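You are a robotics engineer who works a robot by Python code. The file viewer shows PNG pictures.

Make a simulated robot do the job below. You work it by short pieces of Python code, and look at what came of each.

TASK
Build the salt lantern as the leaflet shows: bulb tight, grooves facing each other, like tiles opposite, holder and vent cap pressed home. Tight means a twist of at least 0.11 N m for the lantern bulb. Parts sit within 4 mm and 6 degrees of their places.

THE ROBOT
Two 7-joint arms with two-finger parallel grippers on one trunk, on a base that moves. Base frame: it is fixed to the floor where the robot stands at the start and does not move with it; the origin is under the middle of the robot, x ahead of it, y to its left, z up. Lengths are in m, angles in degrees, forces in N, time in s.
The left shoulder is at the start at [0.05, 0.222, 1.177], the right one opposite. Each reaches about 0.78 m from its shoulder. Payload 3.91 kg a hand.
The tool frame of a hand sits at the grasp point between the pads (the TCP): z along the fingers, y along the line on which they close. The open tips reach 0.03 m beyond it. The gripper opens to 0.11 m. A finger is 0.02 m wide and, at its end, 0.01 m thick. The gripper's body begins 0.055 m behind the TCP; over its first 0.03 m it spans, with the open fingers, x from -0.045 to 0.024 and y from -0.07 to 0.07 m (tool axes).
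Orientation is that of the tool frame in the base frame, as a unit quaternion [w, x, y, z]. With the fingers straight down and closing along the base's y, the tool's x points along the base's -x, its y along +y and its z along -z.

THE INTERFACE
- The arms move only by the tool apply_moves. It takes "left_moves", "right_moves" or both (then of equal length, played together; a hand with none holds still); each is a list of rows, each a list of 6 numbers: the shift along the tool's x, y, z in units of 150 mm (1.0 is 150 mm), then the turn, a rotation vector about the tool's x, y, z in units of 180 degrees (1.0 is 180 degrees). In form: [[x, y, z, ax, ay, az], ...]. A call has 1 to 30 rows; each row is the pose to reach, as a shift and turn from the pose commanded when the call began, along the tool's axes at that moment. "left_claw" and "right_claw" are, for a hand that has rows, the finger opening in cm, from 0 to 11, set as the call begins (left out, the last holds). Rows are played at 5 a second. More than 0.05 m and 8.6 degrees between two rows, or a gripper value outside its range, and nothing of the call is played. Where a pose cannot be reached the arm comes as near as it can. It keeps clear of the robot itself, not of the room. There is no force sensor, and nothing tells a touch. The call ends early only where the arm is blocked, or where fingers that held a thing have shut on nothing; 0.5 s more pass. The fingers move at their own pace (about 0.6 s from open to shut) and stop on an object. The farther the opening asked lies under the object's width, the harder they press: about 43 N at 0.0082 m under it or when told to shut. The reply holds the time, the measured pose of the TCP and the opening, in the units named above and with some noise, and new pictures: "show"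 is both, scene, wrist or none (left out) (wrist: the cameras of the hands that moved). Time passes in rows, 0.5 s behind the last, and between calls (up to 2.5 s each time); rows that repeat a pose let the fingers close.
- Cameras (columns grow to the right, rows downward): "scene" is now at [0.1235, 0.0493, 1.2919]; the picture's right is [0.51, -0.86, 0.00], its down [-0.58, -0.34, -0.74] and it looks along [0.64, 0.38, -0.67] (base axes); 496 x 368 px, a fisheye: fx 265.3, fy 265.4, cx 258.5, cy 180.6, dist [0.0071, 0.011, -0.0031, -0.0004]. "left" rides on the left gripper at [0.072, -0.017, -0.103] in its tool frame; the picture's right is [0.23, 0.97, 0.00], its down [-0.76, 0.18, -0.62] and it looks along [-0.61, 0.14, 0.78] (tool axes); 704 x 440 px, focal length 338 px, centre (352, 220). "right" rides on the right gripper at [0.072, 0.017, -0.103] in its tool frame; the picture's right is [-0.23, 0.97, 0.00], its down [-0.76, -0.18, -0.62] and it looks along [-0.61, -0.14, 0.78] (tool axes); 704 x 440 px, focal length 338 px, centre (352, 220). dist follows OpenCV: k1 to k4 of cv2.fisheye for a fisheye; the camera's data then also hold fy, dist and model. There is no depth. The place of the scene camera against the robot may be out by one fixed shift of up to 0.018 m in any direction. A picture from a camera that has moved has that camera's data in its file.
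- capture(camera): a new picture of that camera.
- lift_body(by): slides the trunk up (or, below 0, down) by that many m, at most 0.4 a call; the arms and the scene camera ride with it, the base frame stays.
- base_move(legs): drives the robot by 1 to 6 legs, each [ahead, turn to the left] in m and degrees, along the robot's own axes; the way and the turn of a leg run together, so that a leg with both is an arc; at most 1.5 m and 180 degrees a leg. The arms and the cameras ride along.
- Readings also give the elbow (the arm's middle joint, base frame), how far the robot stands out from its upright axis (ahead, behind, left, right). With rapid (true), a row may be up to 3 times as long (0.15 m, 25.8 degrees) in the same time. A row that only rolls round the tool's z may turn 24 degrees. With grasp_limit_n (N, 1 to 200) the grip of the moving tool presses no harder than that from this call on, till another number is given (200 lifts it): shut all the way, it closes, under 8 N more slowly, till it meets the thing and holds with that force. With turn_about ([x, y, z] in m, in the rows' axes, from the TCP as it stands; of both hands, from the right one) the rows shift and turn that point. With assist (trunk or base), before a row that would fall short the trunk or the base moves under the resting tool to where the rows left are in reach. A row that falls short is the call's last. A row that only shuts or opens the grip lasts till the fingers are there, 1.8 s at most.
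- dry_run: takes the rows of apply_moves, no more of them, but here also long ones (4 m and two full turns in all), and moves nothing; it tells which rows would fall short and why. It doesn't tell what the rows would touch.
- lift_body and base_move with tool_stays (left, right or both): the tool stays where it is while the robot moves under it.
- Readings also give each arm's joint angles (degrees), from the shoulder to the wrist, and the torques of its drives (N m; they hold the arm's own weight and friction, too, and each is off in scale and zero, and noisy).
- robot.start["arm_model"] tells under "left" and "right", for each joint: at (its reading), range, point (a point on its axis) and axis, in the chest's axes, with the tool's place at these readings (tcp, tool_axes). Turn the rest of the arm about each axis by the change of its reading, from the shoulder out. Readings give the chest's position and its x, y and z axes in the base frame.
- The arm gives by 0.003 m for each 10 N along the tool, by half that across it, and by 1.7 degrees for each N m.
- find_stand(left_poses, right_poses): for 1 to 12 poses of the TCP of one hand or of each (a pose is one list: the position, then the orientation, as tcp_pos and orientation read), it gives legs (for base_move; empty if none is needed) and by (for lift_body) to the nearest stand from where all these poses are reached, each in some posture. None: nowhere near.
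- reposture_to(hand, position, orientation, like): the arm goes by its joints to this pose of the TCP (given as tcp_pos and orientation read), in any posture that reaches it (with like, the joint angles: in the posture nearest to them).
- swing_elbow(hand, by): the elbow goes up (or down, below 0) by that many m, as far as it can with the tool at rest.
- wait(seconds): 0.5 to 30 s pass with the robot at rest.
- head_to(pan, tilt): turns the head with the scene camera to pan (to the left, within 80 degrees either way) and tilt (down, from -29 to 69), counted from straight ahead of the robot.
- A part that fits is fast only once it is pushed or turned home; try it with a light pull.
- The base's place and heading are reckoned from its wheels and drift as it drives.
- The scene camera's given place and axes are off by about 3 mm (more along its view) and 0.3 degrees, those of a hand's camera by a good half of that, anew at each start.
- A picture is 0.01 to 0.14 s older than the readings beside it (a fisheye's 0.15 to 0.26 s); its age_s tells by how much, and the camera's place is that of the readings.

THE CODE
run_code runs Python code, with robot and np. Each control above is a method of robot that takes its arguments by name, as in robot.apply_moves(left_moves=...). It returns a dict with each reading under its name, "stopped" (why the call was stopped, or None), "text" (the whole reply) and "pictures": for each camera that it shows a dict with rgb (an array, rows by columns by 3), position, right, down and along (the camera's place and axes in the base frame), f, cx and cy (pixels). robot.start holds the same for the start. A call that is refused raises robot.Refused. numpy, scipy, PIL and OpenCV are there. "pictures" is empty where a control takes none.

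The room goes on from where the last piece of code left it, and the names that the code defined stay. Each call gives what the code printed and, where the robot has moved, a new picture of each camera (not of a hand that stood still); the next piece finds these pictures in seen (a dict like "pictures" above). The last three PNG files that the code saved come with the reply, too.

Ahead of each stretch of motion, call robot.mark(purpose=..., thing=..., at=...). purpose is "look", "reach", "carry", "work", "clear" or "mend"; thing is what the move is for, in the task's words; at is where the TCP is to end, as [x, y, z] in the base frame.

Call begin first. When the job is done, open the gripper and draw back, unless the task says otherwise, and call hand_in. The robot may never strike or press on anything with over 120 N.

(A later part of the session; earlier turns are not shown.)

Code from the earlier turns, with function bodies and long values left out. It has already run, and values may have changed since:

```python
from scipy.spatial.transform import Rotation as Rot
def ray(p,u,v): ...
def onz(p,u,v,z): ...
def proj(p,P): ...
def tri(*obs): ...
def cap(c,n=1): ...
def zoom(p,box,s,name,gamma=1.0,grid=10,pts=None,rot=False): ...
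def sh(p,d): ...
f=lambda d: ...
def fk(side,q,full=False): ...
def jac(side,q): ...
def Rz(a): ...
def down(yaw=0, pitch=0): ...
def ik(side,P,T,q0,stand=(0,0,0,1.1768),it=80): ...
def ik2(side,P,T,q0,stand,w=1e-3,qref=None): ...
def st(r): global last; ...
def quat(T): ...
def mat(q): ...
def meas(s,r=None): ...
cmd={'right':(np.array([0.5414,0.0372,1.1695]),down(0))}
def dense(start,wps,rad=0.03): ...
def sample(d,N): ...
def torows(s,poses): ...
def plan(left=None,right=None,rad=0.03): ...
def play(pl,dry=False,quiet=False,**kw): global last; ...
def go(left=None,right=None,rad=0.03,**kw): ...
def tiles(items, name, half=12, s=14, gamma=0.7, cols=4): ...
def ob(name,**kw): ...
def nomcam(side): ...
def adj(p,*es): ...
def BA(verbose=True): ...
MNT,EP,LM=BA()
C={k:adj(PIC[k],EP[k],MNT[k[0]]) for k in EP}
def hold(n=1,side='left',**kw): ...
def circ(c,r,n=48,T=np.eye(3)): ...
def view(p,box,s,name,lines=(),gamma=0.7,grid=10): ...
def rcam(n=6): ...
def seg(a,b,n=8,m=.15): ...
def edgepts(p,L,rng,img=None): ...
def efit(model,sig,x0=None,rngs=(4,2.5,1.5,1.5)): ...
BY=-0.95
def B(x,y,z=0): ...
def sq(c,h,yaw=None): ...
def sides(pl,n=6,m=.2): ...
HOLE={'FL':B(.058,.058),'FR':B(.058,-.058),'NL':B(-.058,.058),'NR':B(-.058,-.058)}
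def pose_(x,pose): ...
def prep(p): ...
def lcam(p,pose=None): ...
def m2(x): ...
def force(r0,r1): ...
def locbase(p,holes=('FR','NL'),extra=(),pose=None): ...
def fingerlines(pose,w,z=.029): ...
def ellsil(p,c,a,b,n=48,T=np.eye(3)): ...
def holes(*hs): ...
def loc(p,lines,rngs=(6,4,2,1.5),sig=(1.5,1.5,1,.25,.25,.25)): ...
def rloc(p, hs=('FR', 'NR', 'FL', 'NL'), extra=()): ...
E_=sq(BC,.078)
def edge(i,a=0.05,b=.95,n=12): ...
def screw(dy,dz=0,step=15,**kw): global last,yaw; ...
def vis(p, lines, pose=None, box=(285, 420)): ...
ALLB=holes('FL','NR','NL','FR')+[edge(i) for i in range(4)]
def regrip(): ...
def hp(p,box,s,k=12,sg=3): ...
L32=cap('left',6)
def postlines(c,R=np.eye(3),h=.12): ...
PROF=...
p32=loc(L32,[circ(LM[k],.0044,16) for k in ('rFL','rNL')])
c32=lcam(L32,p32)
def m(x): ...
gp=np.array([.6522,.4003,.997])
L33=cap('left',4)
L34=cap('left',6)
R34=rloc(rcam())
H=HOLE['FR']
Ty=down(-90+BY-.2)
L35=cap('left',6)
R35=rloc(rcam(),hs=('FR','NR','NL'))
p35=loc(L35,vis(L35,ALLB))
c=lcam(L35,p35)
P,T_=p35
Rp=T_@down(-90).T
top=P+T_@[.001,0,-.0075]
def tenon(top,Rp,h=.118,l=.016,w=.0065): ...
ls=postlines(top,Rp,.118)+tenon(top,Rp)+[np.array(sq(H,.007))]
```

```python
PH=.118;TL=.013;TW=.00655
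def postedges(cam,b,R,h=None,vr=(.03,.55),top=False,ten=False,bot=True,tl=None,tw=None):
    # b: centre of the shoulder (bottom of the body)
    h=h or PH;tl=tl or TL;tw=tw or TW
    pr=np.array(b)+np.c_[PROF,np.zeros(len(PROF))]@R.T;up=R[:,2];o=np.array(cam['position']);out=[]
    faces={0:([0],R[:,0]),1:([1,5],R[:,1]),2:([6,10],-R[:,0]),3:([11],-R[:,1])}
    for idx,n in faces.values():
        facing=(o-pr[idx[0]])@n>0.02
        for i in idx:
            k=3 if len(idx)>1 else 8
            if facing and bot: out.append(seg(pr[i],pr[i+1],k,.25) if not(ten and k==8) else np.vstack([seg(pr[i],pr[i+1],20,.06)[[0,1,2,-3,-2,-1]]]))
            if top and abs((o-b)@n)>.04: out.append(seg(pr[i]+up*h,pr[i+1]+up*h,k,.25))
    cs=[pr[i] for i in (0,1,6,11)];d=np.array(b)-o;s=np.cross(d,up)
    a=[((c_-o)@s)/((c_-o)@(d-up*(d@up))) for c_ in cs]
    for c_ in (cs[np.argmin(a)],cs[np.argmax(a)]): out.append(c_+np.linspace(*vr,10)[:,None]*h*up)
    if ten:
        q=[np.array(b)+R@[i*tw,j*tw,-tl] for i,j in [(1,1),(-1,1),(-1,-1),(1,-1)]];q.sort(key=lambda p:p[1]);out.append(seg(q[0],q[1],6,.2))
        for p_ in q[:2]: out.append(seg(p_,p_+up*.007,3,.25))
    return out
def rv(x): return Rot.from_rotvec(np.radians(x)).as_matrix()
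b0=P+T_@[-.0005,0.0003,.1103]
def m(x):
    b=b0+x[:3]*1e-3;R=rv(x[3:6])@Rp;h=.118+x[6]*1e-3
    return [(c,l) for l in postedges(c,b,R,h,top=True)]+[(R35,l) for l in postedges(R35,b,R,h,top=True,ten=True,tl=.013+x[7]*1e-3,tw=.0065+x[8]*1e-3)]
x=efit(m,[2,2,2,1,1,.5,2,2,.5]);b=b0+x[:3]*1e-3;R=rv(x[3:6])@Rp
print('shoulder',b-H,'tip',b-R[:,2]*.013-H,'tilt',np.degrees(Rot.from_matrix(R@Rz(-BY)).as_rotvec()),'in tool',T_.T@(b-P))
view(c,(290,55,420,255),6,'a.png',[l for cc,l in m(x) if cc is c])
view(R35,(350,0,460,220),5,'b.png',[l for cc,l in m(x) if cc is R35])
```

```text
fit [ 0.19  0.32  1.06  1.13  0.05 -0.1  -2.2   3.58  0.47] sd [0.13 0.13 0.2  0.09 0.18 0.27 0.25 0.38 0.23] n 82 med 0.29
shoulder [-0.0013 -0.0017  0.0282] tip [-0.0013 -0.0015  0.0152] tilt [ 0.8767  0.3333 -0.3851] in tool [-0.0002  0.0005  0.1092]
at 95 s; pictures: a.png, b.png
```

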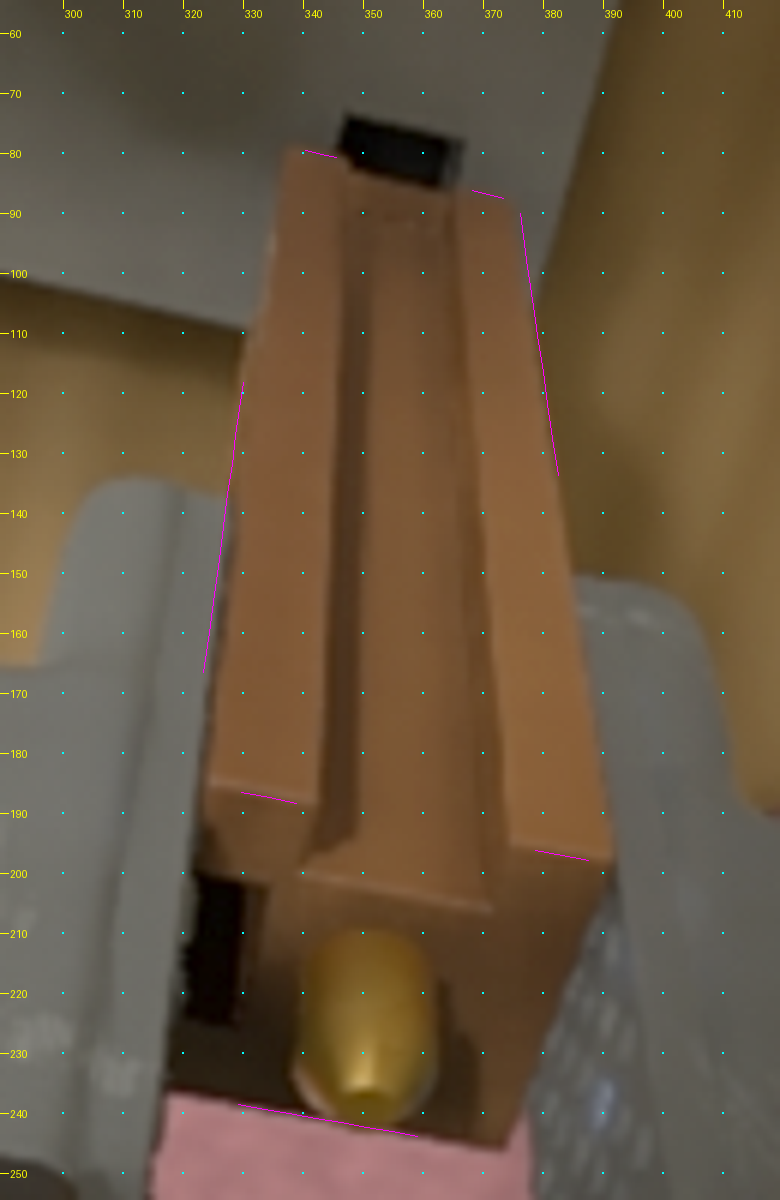

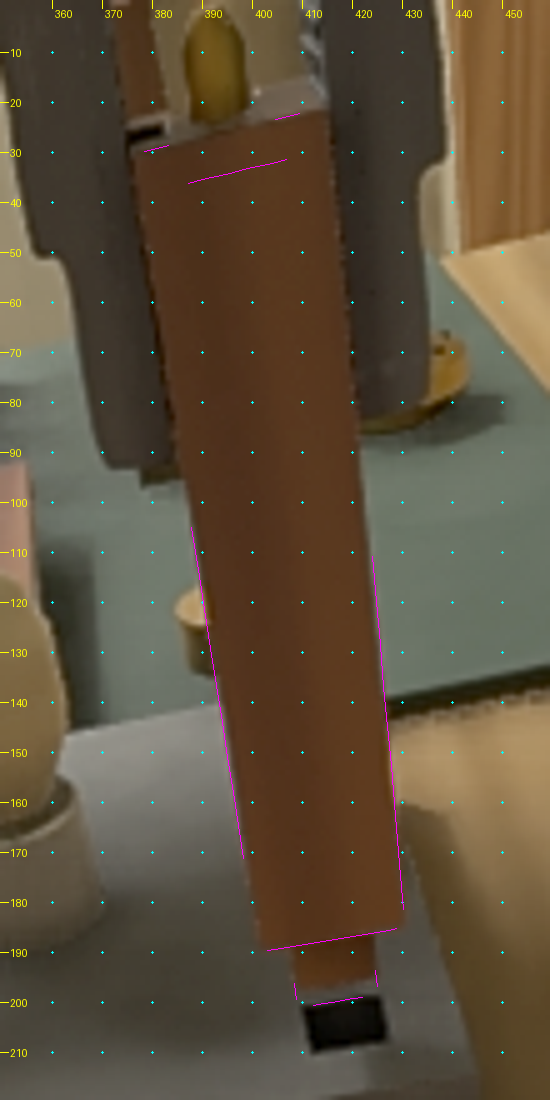

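```python
PH=.120;TL=.012;TW=.0066
def fitpost(c,Rc,ps,Rp,H,yawk,z=.1092,ten=True):
    P,T_=ps;b0=P+T_@[-.0003,0.0004,z]
    def m(x):
        b=b0+x[:3]*1e-3;R=rv(x[3:6])@Rp
        return [(c,l) for l in postedges(c,b,R,top=True,vr=(.03,.4))]+([(Rc,l) for l in postedges(Rc,b,R,top=False,ten=False)] if Rc else [])
    x=efit(m,[2,2,2 if Rc else .7,1,1,.4],rngs=(3,2.5,1.5,1.5));b=b0+x[:3]*1e-3;R=rv(x[3:6])@Rp
    tip=b-R[:,2]*TL-H;tilt=np.degrees(Rot.from_matrix(R@Rz(-BY-yawk)).as_rotvec())
    print('shoulder',(b-H)*1000,'tip',tip*1000,'tilt',tilt,'in tool',T_.T@(b-P))
    view(c,(290,55,420,255),5,'a.png',[l for cc,l in m(x) if cc is c]+[np.array(sq(H,.007))])
    if Rc:
        u,v=proj(Rc,H)[0].astype(int);view(Rc,(u-50,v-110,u+30,v+15),8,'b.png',[l for cc,l in m(x) if cc is Rc]+tenon(b,R,0,TL,TW)+[np.array(sq(H,.007))])
    return tip,tilt
tip,tilt=fitpost(c,R35,p35,Rp,H,0)
```

```text
fit [-0.06 -0.04 -0.35 -0.15  0.18 -0.01] sd [0.16 0.13 0.17 0.09 0.24 0.26] n 60 med 0.36
shoulder [-1.4056 -1.8471 27.9149] tip [-1.5035 -1.931  15.9156] tilt [-0.4018  0.4667 -0.3009] in tool [-0.0003  0.0003  0.1095]
at 95 s; pictures: a.png, b.png
```

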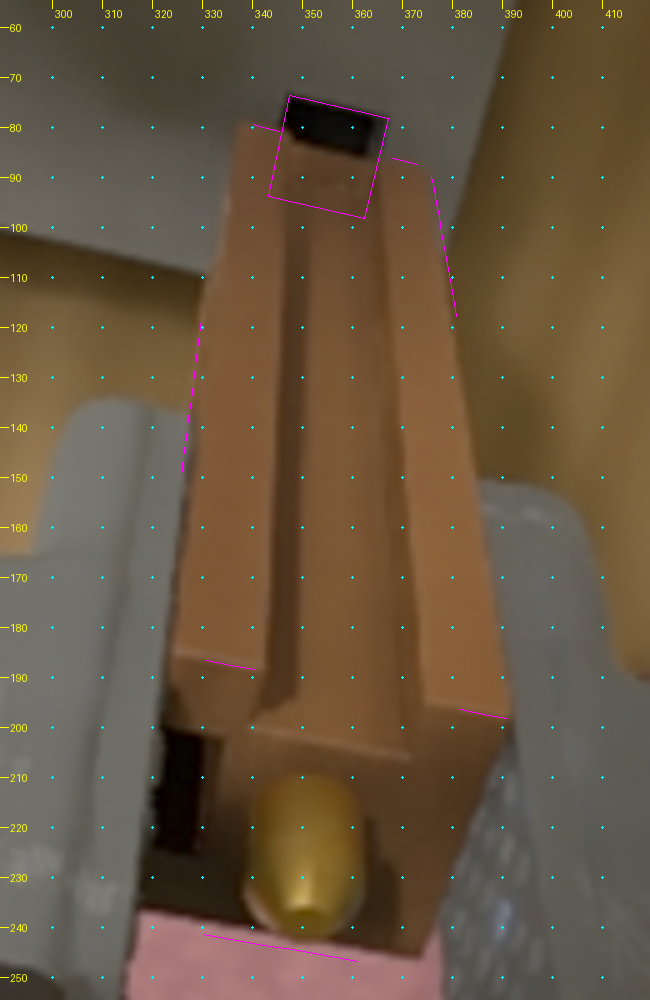

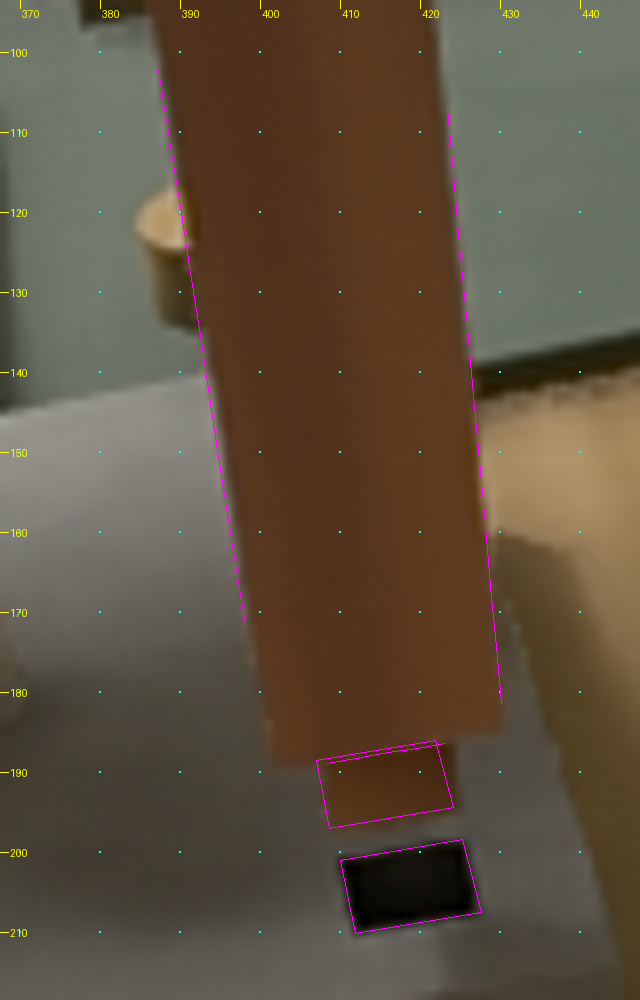

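```python
def corrected(tip,tilt,dz,L=.121,k=.7):
    P,T=cmd['left'];R=rv(-np.array(tilt)*k);d=R@[0,0,-L]-[0,0,-L]
    return P-np.array([tip[0],tip[1],0])-d+[0,0,dz],R@T
tip[0]+=.0002
Pn,Tn=corrected(tip,tilt,-(tip[2]-.003))
go(left=[(Pn,Tn,.006)]);r_c=last
L36=cap('left',6);R36=rloc(rcam(),hs=('NR','NL'))
p36=loc(L36,vis(L36,holes('NR')+[edge(i) for i in (1,2,3)]));c=lcam(L36,p36)
tip,tilt=fitpost(c,R36,p36,p36[1]@down(-90).T,H,0)
```

```text
left t 95.8 N 4 pos [0.6541 0.0218 1.0138] err mm [ 1.5 -0.3 -1.3] deg [-0.12  0.16  0.13] w 0.0233 
   q [91.5, 16.4, -86.1, 87.8, 91.2, -94.4, -19.3] tq [14.8, 0.99, 6.51, 0.12, -0.12, 0.01, 0.05] chest [0.2021, 0.0007, 1.1726]
fit [-0.34  0.03  0.31  0.04  0.02  0.01] sd [0.56 0.64 0.73 0.08 0.09 0.07] n 62 med 0.15
fit [-0.92 -0.85  0.72 -0.03  0.04  0.08] sd [0.55 0.67 0.51 0.23 0.22 0.18] n 38 med 0.2
loc [0.6529 0.0209 1.0132] off cmd [ 0.2 -1.1 -1.9] [-0.15  0.21  0.21]
fit [-0.31 -0.13 -1.52 -0.01 -0.35 -0.53] sd [0.14 0.14 0.18 0.12 0.23 0.35] n 64 med 0.31
shoulder [ 1.4614  0.0079 14.108 ] tip [1.559  0.0323 2.1084] tilt [ 0.1174 -0.4659 -0.3121] in tool [-0.0004  0.0001  0.1107]
at 96 s; pictures: scene, left, a.png, b.png
```

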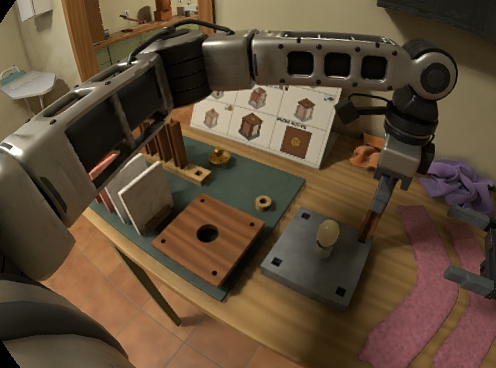

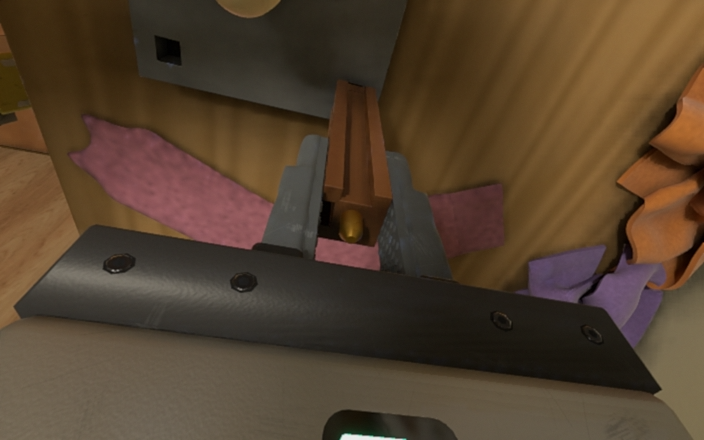

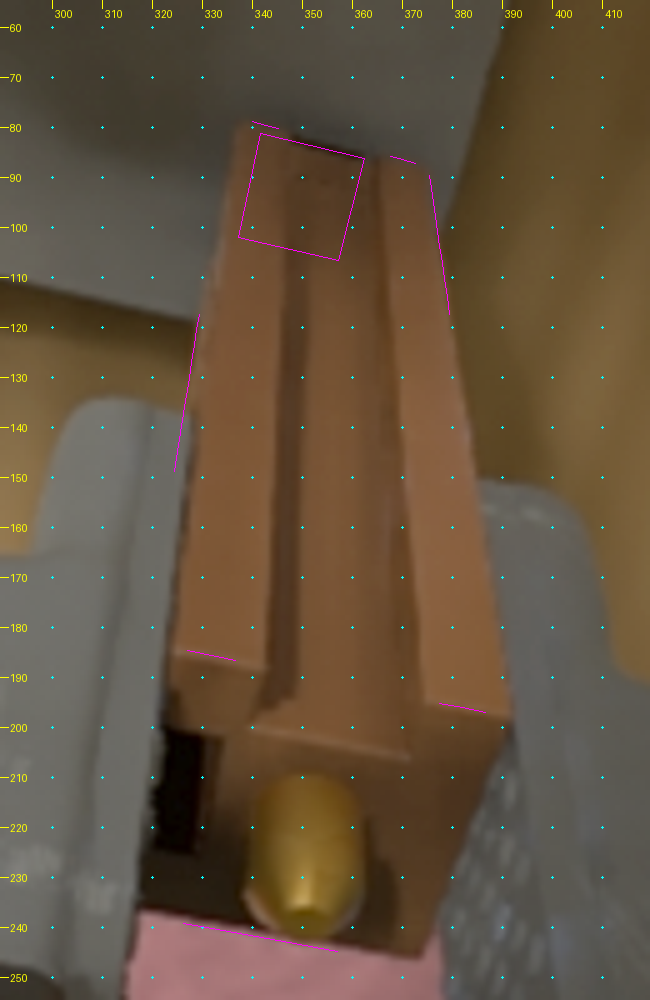

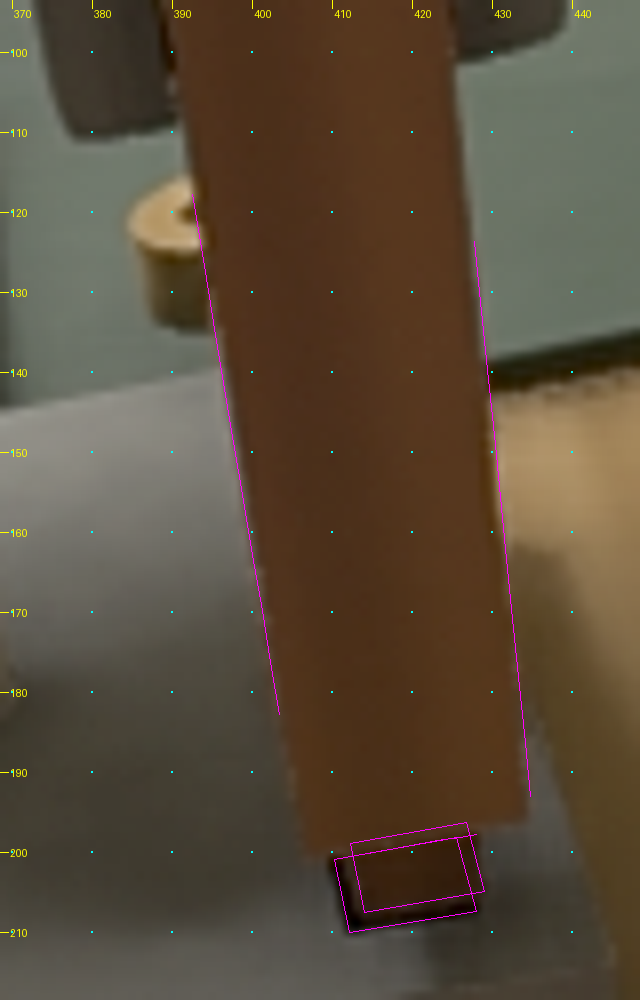

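```python
P,T_=cmd['left']
play({'left':[(P+[-.0011,0,-.0005],T_),(P+[-.0011,0,-.0025],T_),(P+[-.0011,0,-.0055],T_)]});print('F',force(r_c,last))
L37=cap('left',6);R37=rloc(rcam(),hs=('NR','NL'))
p37=loc(L37,vis(L37,holes('NR')+[edge(i) for i in (1,2,3)]));c=lcam(L37,p37)
tip,tilt=fitpost(c,R37,p37,p37[1]@down(-90).T,H,0)
```

```text
left t 96.8 N 3 pos [0.6521 0.0224 1.0102] err mm [0.6 0.3 0.6] deg [-0.12  0.16  0.13] w 0.0233 
   q [91.0, 16.6, -86.3, 88.3, 90.7, -94.0, -19.1] tq [14.7, 0.69, 6.11, -0.02, -0.16, 0.02, 0.03] chest [0.202, 0.0006, 1.1726]
F [ 0.4 -0.5 -0.9]
fit [-0.38  0.06  0.29  0.03  0.03 -0.  ] sd [0.57 0.64 0.72 0.08 0.09 0.07] n 62 med 0.1
fit [-0.35 -1.2  -0.24 -0.05 -0.01  0.08] sd [0.51 0.66 0.45 0.24 0.21 0.17] n 38 med 0.22
loc [0.6515 0.0212 1.0087] off cmd [-0.1 -0.9 -0.9] [-0.17  0.15  0.21]
fit [-0.38 -0.23 -1.99  0.13 -0.09 -0.47] sd [0.15 0.13 0.18 0.11 0.26 0.34] n 65 med 0.32
shoulder [0.073  0.1422 9.0721] tip [ 0.1291  0.1922 -2.9277] tilt [ 0.2396 -0.2673 -0.2504] in tool [-0.0005  0.      0.1112]
at 97 s; pictures: scene, right, left, a.png, b.png
```

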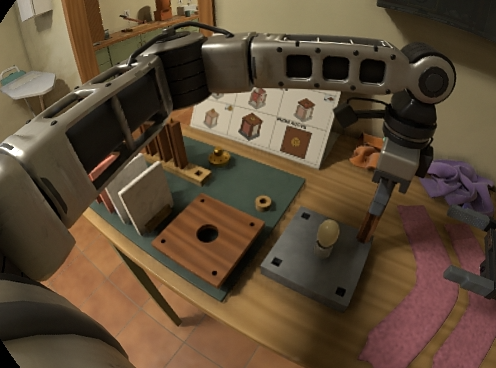

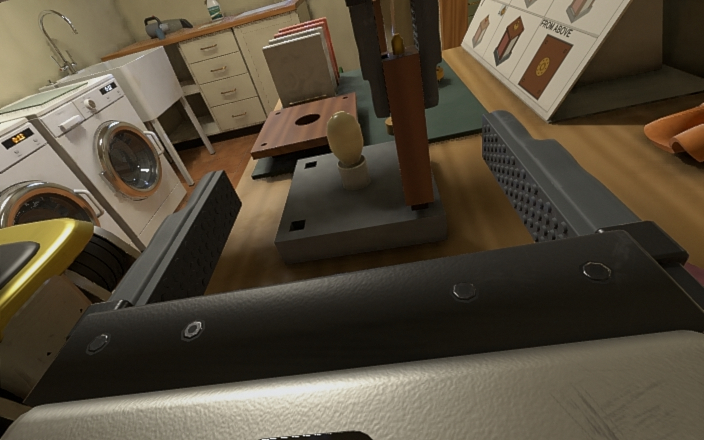

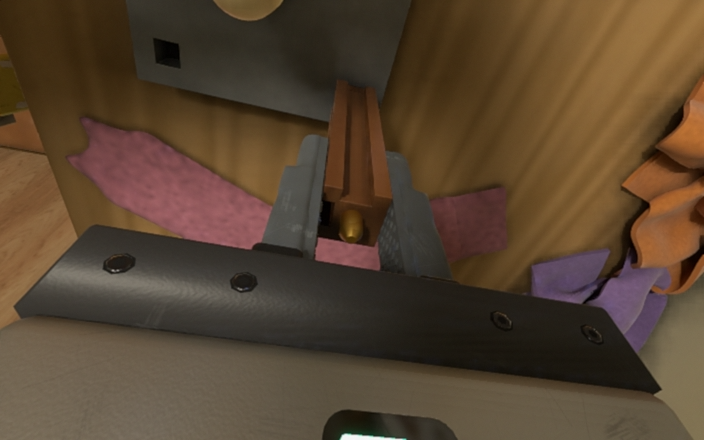

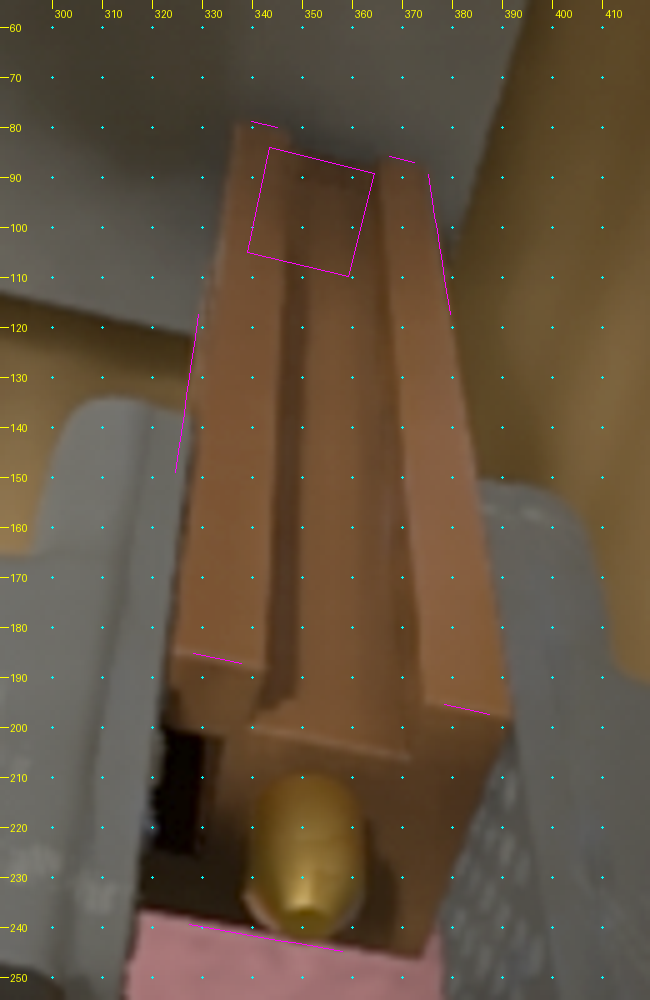

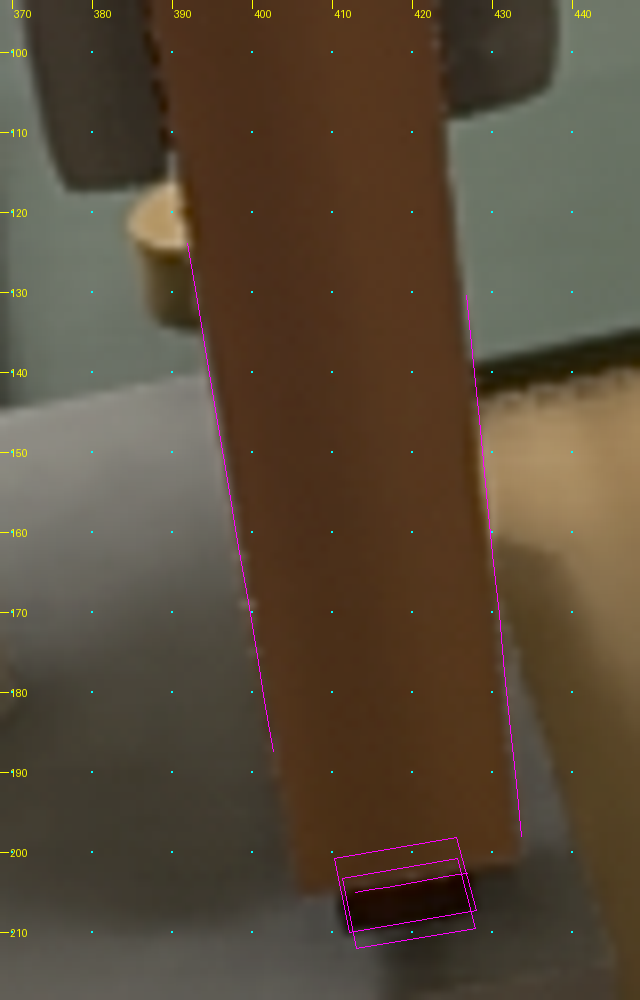

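```python
robot.mark(purpose='work',thing='first post',at=(H+[0,0,.11]).tolist())
P,T_=cmd['left']
go(left=[([P[0],P[1],.991],T_,.005)]);print('F',force(r_c,last))
L38=cap('left',6);R38=rloc(rcam(),hs=('NR','NL'))
p38=loc(L38,vis(L38,holes('NR')+[edge(i) for i in (1,2,3)]));c=lcam(L38,p38)
tip,tilt=fitpost(c,R38,p38,p38[1]@down(-90).T,H,0)
```

```text
left t 98.0 N 5 pos [0.6503 0.0213 1.0004] err mm [-1.2 -0.8  9.4] deg [-0.2   0.08  0.13] w 0.0233 
   q [89.9, 16.6, -86.7, 88.1, 89.7, -93.3, -19.3] tq [5.9, -0.61, 0.11, -0.19, -0.2, 0.5, 0.0] chest [0.1995, 0.0006, 1.1739]
F [  1.8  -4.2 -23.1]
fit [-1.09  0.1   0.51  0.03  0.06 -0.01] sd [0.64 0.65 0.76 0.08 0.1  0.07] n 62 med 0.11
fit [ 1.41 -0.22 -0.05  0.01 -0.11  0.06] sd [0.53 0.6  0.46 0.23 0.23 0.17] n 38 med 0.3
loc [0.6514 0.0211 0.9991] off cmd [-0.1 -1.   8.1] [-0.2  -0.03  0.19]
fit [-0.69 -0.31 -2.02  0.11  0.38 -0.53] sd [0.17 0.14 0.31 0.11 0.27 0.38] n 66 med 0.53
shoulder [ 0.0584 -0.1188 -0.5628] tip [  0.0523  -0.0774 -12.5627] tilt [ 0.1977  0.0296 -0.3341] in tool [-0.0006 -0.0003  0.1112]
at 98 s; pictures: scene, right, left, a.png, b.png
```

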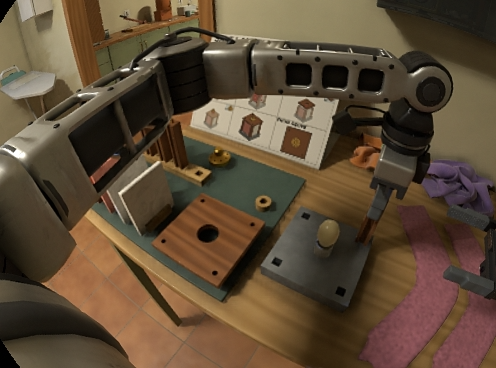

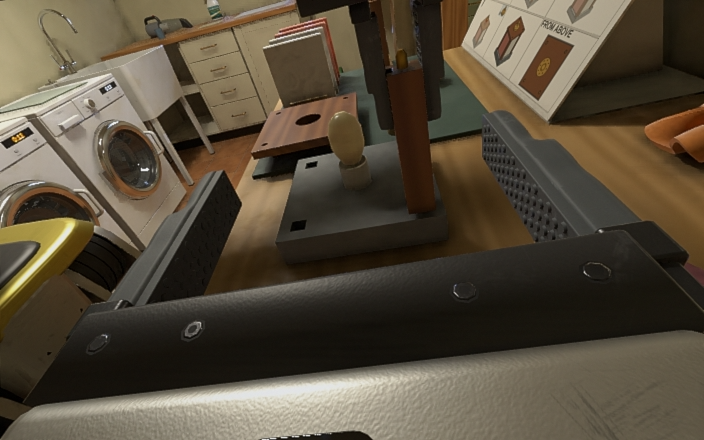

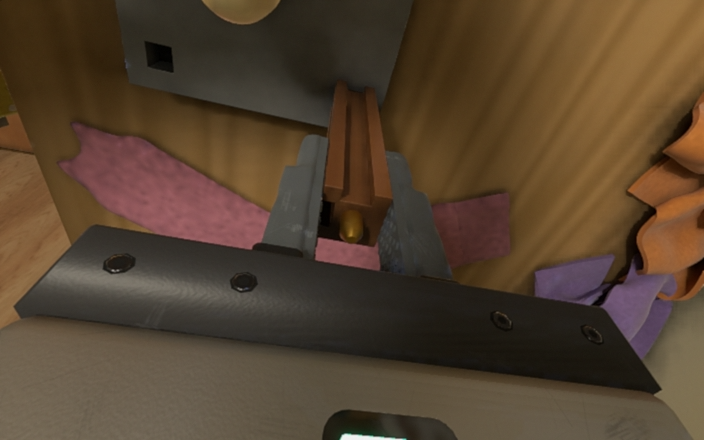

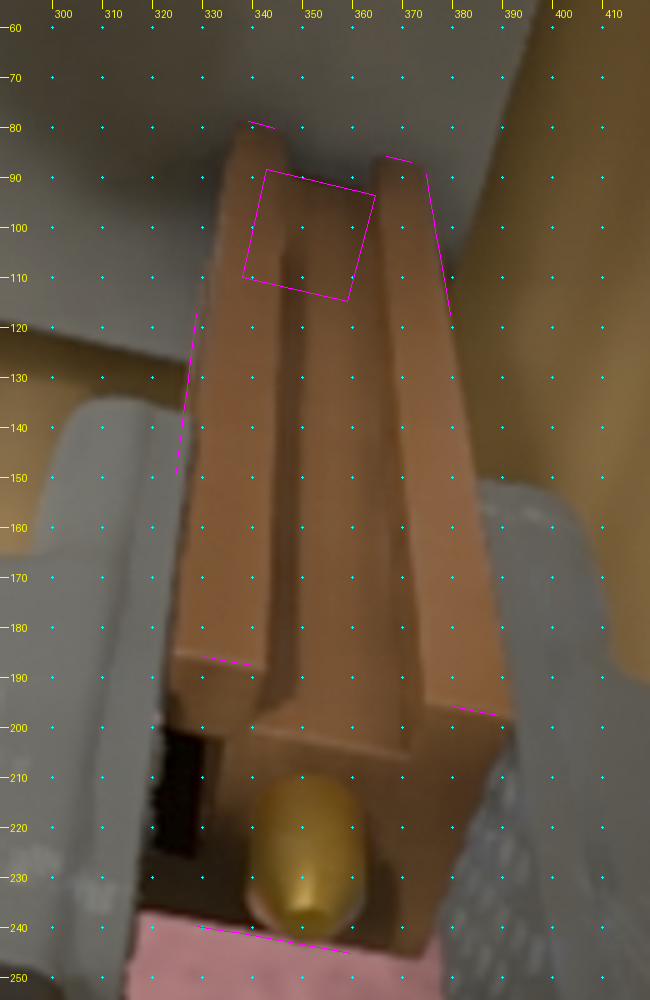

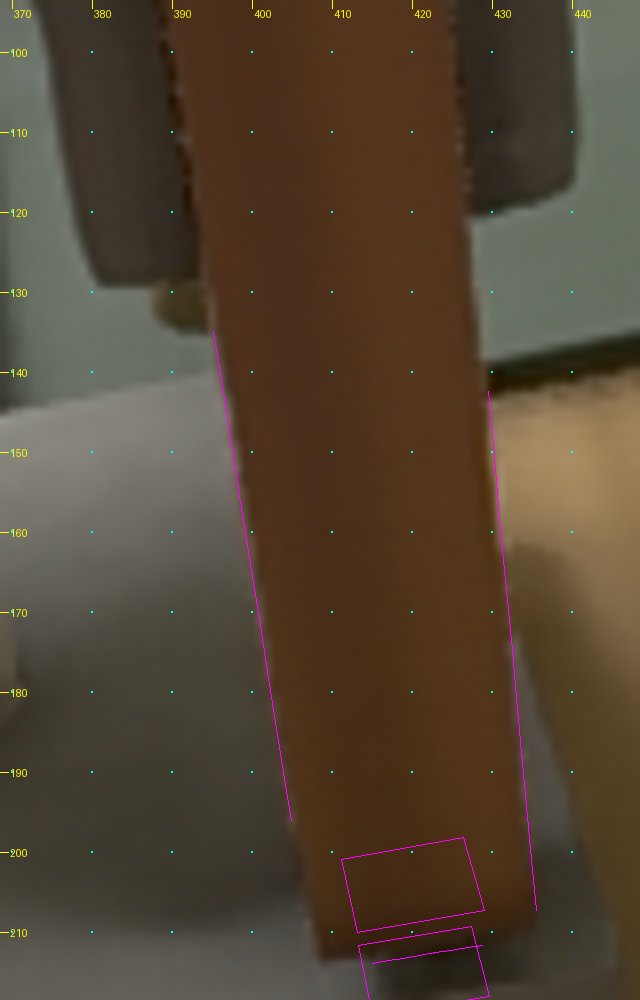

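```python
go(left=[([P[0],P[1],1.0035],T_,.007)]);print('F',force(r_c,last))
L39=cap('left',4)
p39=loc(L39,vis(L39,holes('NR')+[edge(i) for i in (1,2,3)]))
```

```text
left t 98.8 N 2 pos [0.6526 0.0224 1.0036] err mm [1.1 0.3 0.1] deg [-0.12  0.16  0.13] w 0.0233 
   q [90.2, 16.6, -86.4, 88.2, 89.9, -93.7, -19.2] tq [15.37, 0.91, 6.51, 0.08, -0.07, -0.05, 0.03] chest [0.202, 0.0007, 1.1724]
F [-0.1  0.2  1. ]
fit [-0.38 -1.12 -0.71 -0.07 -0.05  0.11] sd [0.5  0.66 0.48 0.24 0.22 0.18] n 38 med 0.25
loc [0.6519 0.0213 1.0016] off cmd [ 0.4 -0.8 -1.9] [-0.19  0.11  0.24]
at 99 s; pictures: scene, right
```

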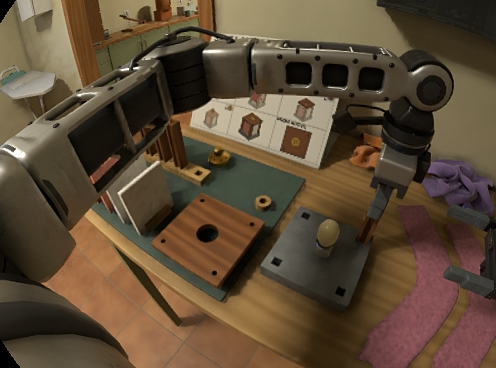

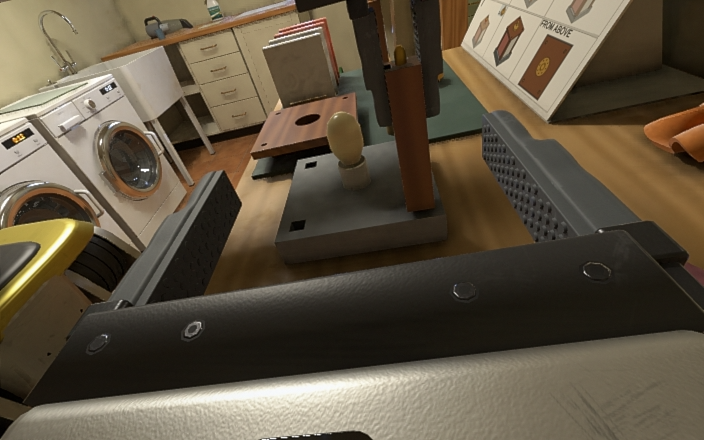

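```python
go(left=[([P[0],P[1],.986],T_,.006)]);print('F',force(r_c,last))
L39=cap('left',4)
p39=loc(L39,vis(L39,holes('NR')+[edge(i) for i in (1,2,3)]))
R39=rloc(rcam(),hs=('NR','NL'))
view(R39,(395,185,450,230),20,'a.png',[np.array(sq(H,.012))],gamma=.5)
```

```text
left t 99.8 N 4 pos [0.6521 0.0228 1.001 ] err mm [ 0.6  0.7 15. ] deg [-0.28  0.    0.05] w 0.0233 
   q [89.6, 16.5, -86.4, 87.9, 89.3, -93.5, -19.4] tq [1.84, -0.94, -2.47, -0.14, -0.22, 0.88, 0.03] chest [0.1998, 0.0, 1.1732]
F [  2.3  -5.7 -33. ]
fit [-0.26 -1.4  -0.62 -0.05 -0.1   0.18] sd [0.51 0.66 0.49 0.24 0.23 0.19] n 38 med 0.3
loc [0.6515 0.0214 0.9991] off cmd [-0.  -0.7 13.1] [-0.33 -0.09  0.23]
fit [-1.42  0.34  0.81  0.04 -0.01  0.06] sd [0.68 0.7  0.85 0.09 0.09 0.08] n 62 med 0.2
at 100 s; pictures: scene, right, a.png
```

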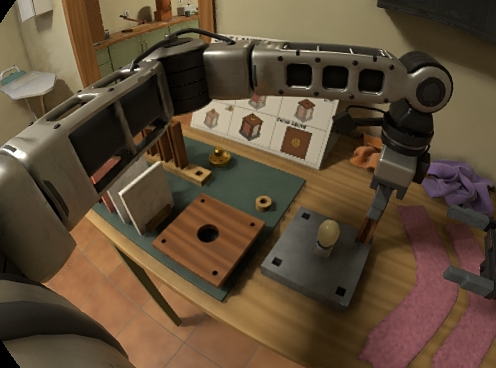

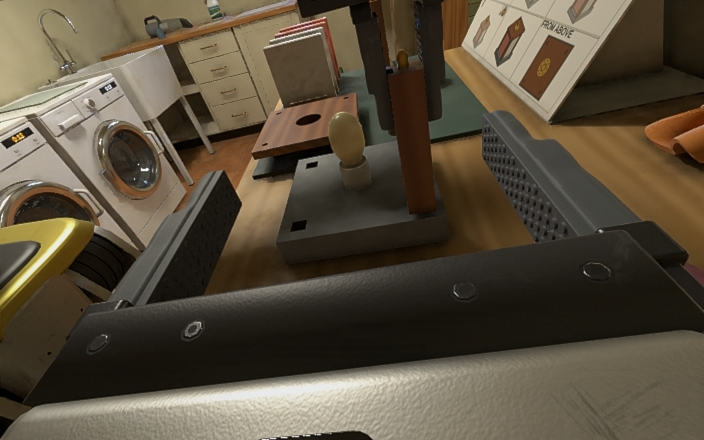

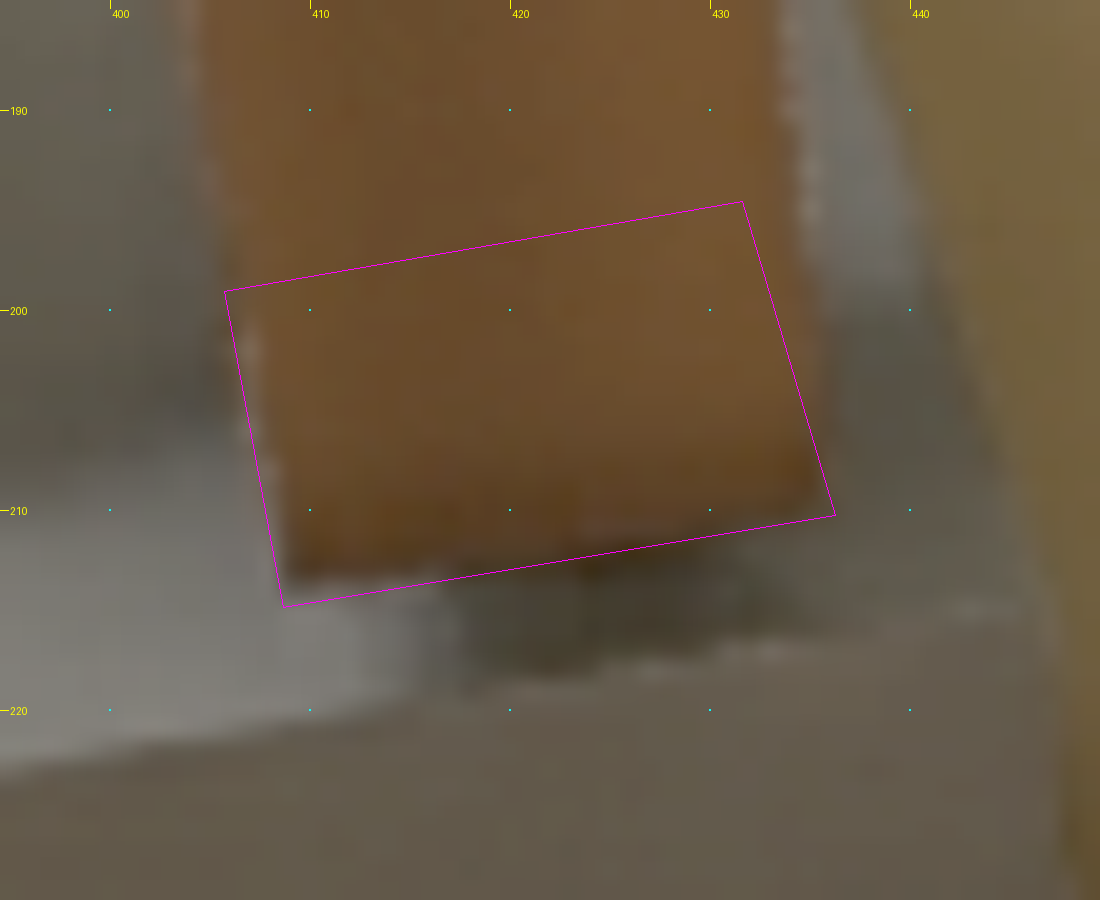

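```python
def release(thing,z,w=4.5,up=1.06):
    P,T=cmd['left'];robot.mark(purpose='clear',thing=thing,at=[P[0],P[1],up])
    play({'left':[(np.array([P[0],P[1],z]),T)]},quiet=True)
    hold(1,left_claw=w,quiet=True);assert last['left_grip_width']>w/100-.006
release('first post',.9995)
P,T_=cmd['left'];gp=np.array([.652,.4550,.997])
robot.mark(purpose='reach',thing='second post',at=gp.tolist())
go(left=[([P[0],P[1],1.075],T_,.03),([gp[0],gp[1],1.08],down(-90)),(gp,down(-90),.02)],rad=.02)
L40=cap('left',4);R40=rloc(rcam(),hs=('NR','NL'));p40=loc(L40,[circ(LM[k],.0044,16) for k in ('rNL',)])
view(lcam(L40,p40),(280,50,430,260),5,'a.png',postlines([.6518,.455,1.0054]))
view(R40,(370,30,460,230),5,'b.png',postlines(H+[0,0,.12],Rz(BY)))
```

```text
left t 104.9 N 17 pos [0.6522 0.4555 0.9966] err mm [ 0.2  0.5 -0.4] deg [0.08 0.08 0.16] w 0.0454 
   q [84.9, 70.7, -80.9, 83.2, 87.9, -94.3, -77.6] tq [10.49, 1.0, 6.13, 0.57, -0.08, 0.04, 0.09] chest [0.202, -0.0001, 1.1734]
fit [-0.26  0.09  0.37  0.03  0.03 -0.  ] sd [0.55 0.64 0.72 0.08 0.09 0.07] n 62 med 0.11
fit [-0.35 -0.41  0.31 -0.07  0.08  0.01] sd [1.09 1.15 0.93 0.24 0.22 0.22] n 6 med 0.12
loc [0.6515 0.4551 0.9956] off cmd [-0.5  0.1 -1.4] [0.02 0.16 0.18]
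at 105 s; pictures: scene, right, left, a.png, b.png
```

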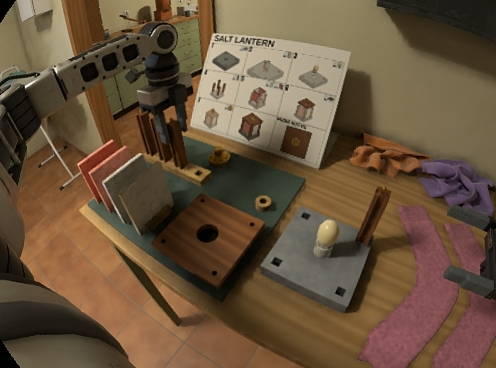

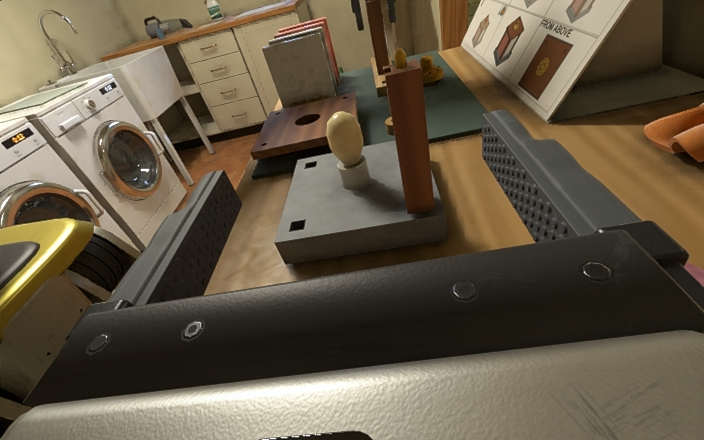

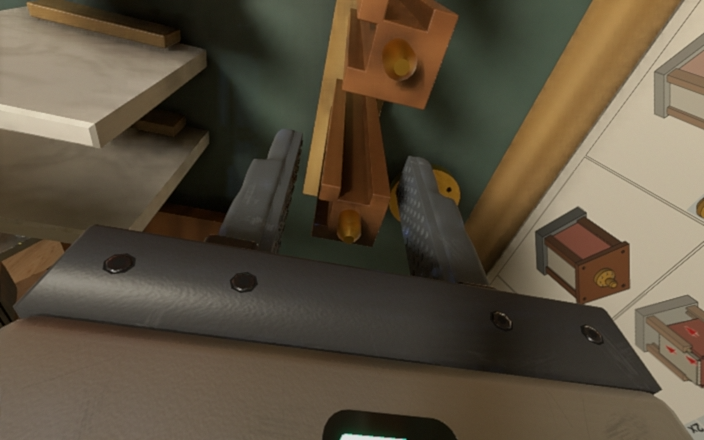

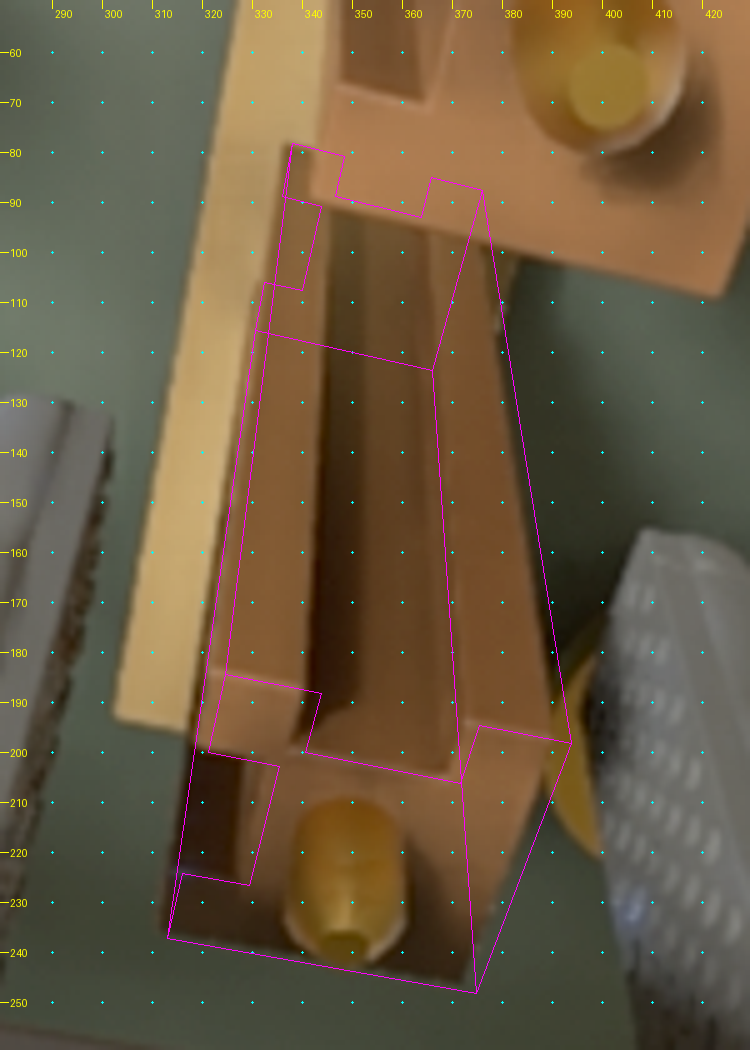

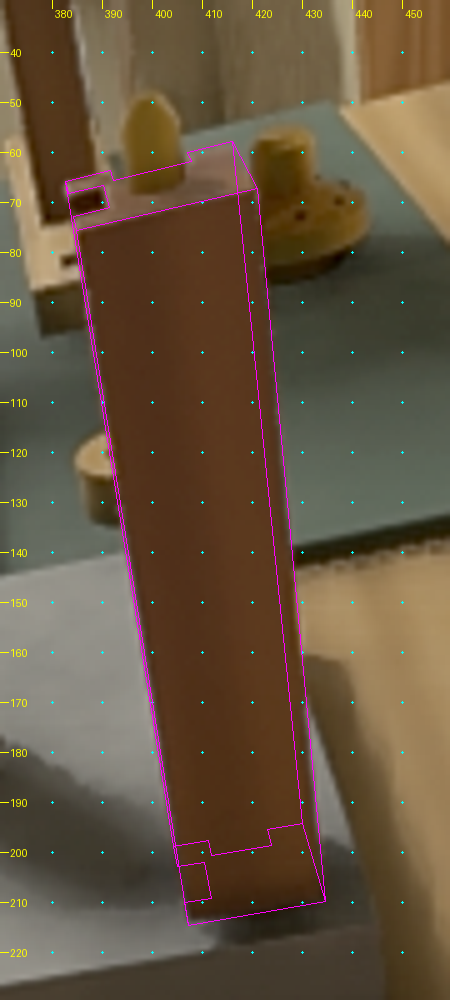

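```python
gp[0]-=.0007
play({'left':[(gp,down(-90))]*2},left_claw=0);assert .021<last['left_grip_width']<.025
H=HOLE['FL'];Ty=down(BY)
robot.mark(purpose='carry',thing='second post',at=(H+[0,0,.111]).tolist())
go(left=[(gp+[0,0,.015],down(-90),.008),(gp+[0,0,.055],down(-90),.02),([H[0],H[1]+.02,1.052],Ty,.035),([H[0]+.0003,H[1]+.0005,1.026],Ty,.012)],rad=.015)
r_c=last
L41=cap('left',6)
p41=loc(L41,vis(L41,[edge(0,.03,.35,6),edge(3,.3,.97,14)]+[sides(sq(H,.007))[1]]));c=lcam(L41,p41)
tip,tilt=fitpost(c,None,p41,p41[1]@down(-90).T,H,90,z=.1105)
view(c,(100,0,600,200),3,'b.png',[np.array(E_)]+postlines(HOLE['FR']+[0,0,.12],Rz(BY)))
```

```text
left t 105.6 N 2 pos [0.6522 0.4559 0.996 ] err mm [ 0.9  0.9 -1. ] deg [0.08 0.08 0.16] w 0.0233 
   q [87.4, 71.0, -84.2, 83.4, 88.8, -93.4, -77.6] tq [10.47, 0.29, 6.31, -0.04, 0.01, -0.16, -0.02] chest [0.202, -0.0002, 1.1734]
left t 109.7 N 19 pos [0.6549 0.1375 1.0266] err mm [0.9 0.3 0.6] deg [-0.11  0.23  0.03] w 0.0233 
   q [91.1, 36.0, -83.6, 98.1, 92.1, -96.8, 61.4] tq [14.26, 0.43, 6.45, -0.24, -0.05, 0.1, 0.03] chest [0.2013, 0.0009, 1.174]
fit [-0.89 -0.08 -0.16  0.01  0.05 -0.02] sd [0.64 0.57 0.96 0.22 0.25 0.16] n 16 med 0.08
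loc [0.6537 0.1374 1.0251] off cmd [-0.2  0.2 -0.9] [-0.11  0.29  0.02]
fit [ 0.03 -0.28 -1.09  0.2   0.42 -0.33] sd [0.2  0.21 0.44 0.36 0.12 0.33] n 37 med 0.3
shoulder [-0.1566  0.5927 25.1452] tip [-0.3036  0.6127 13.1461] tilt [ 0.094   0.7021 -0.3079] in tool [-0.0003  0.0001  0.1116]
at 110 s; pictures: scene, left, a.png, b.png
```

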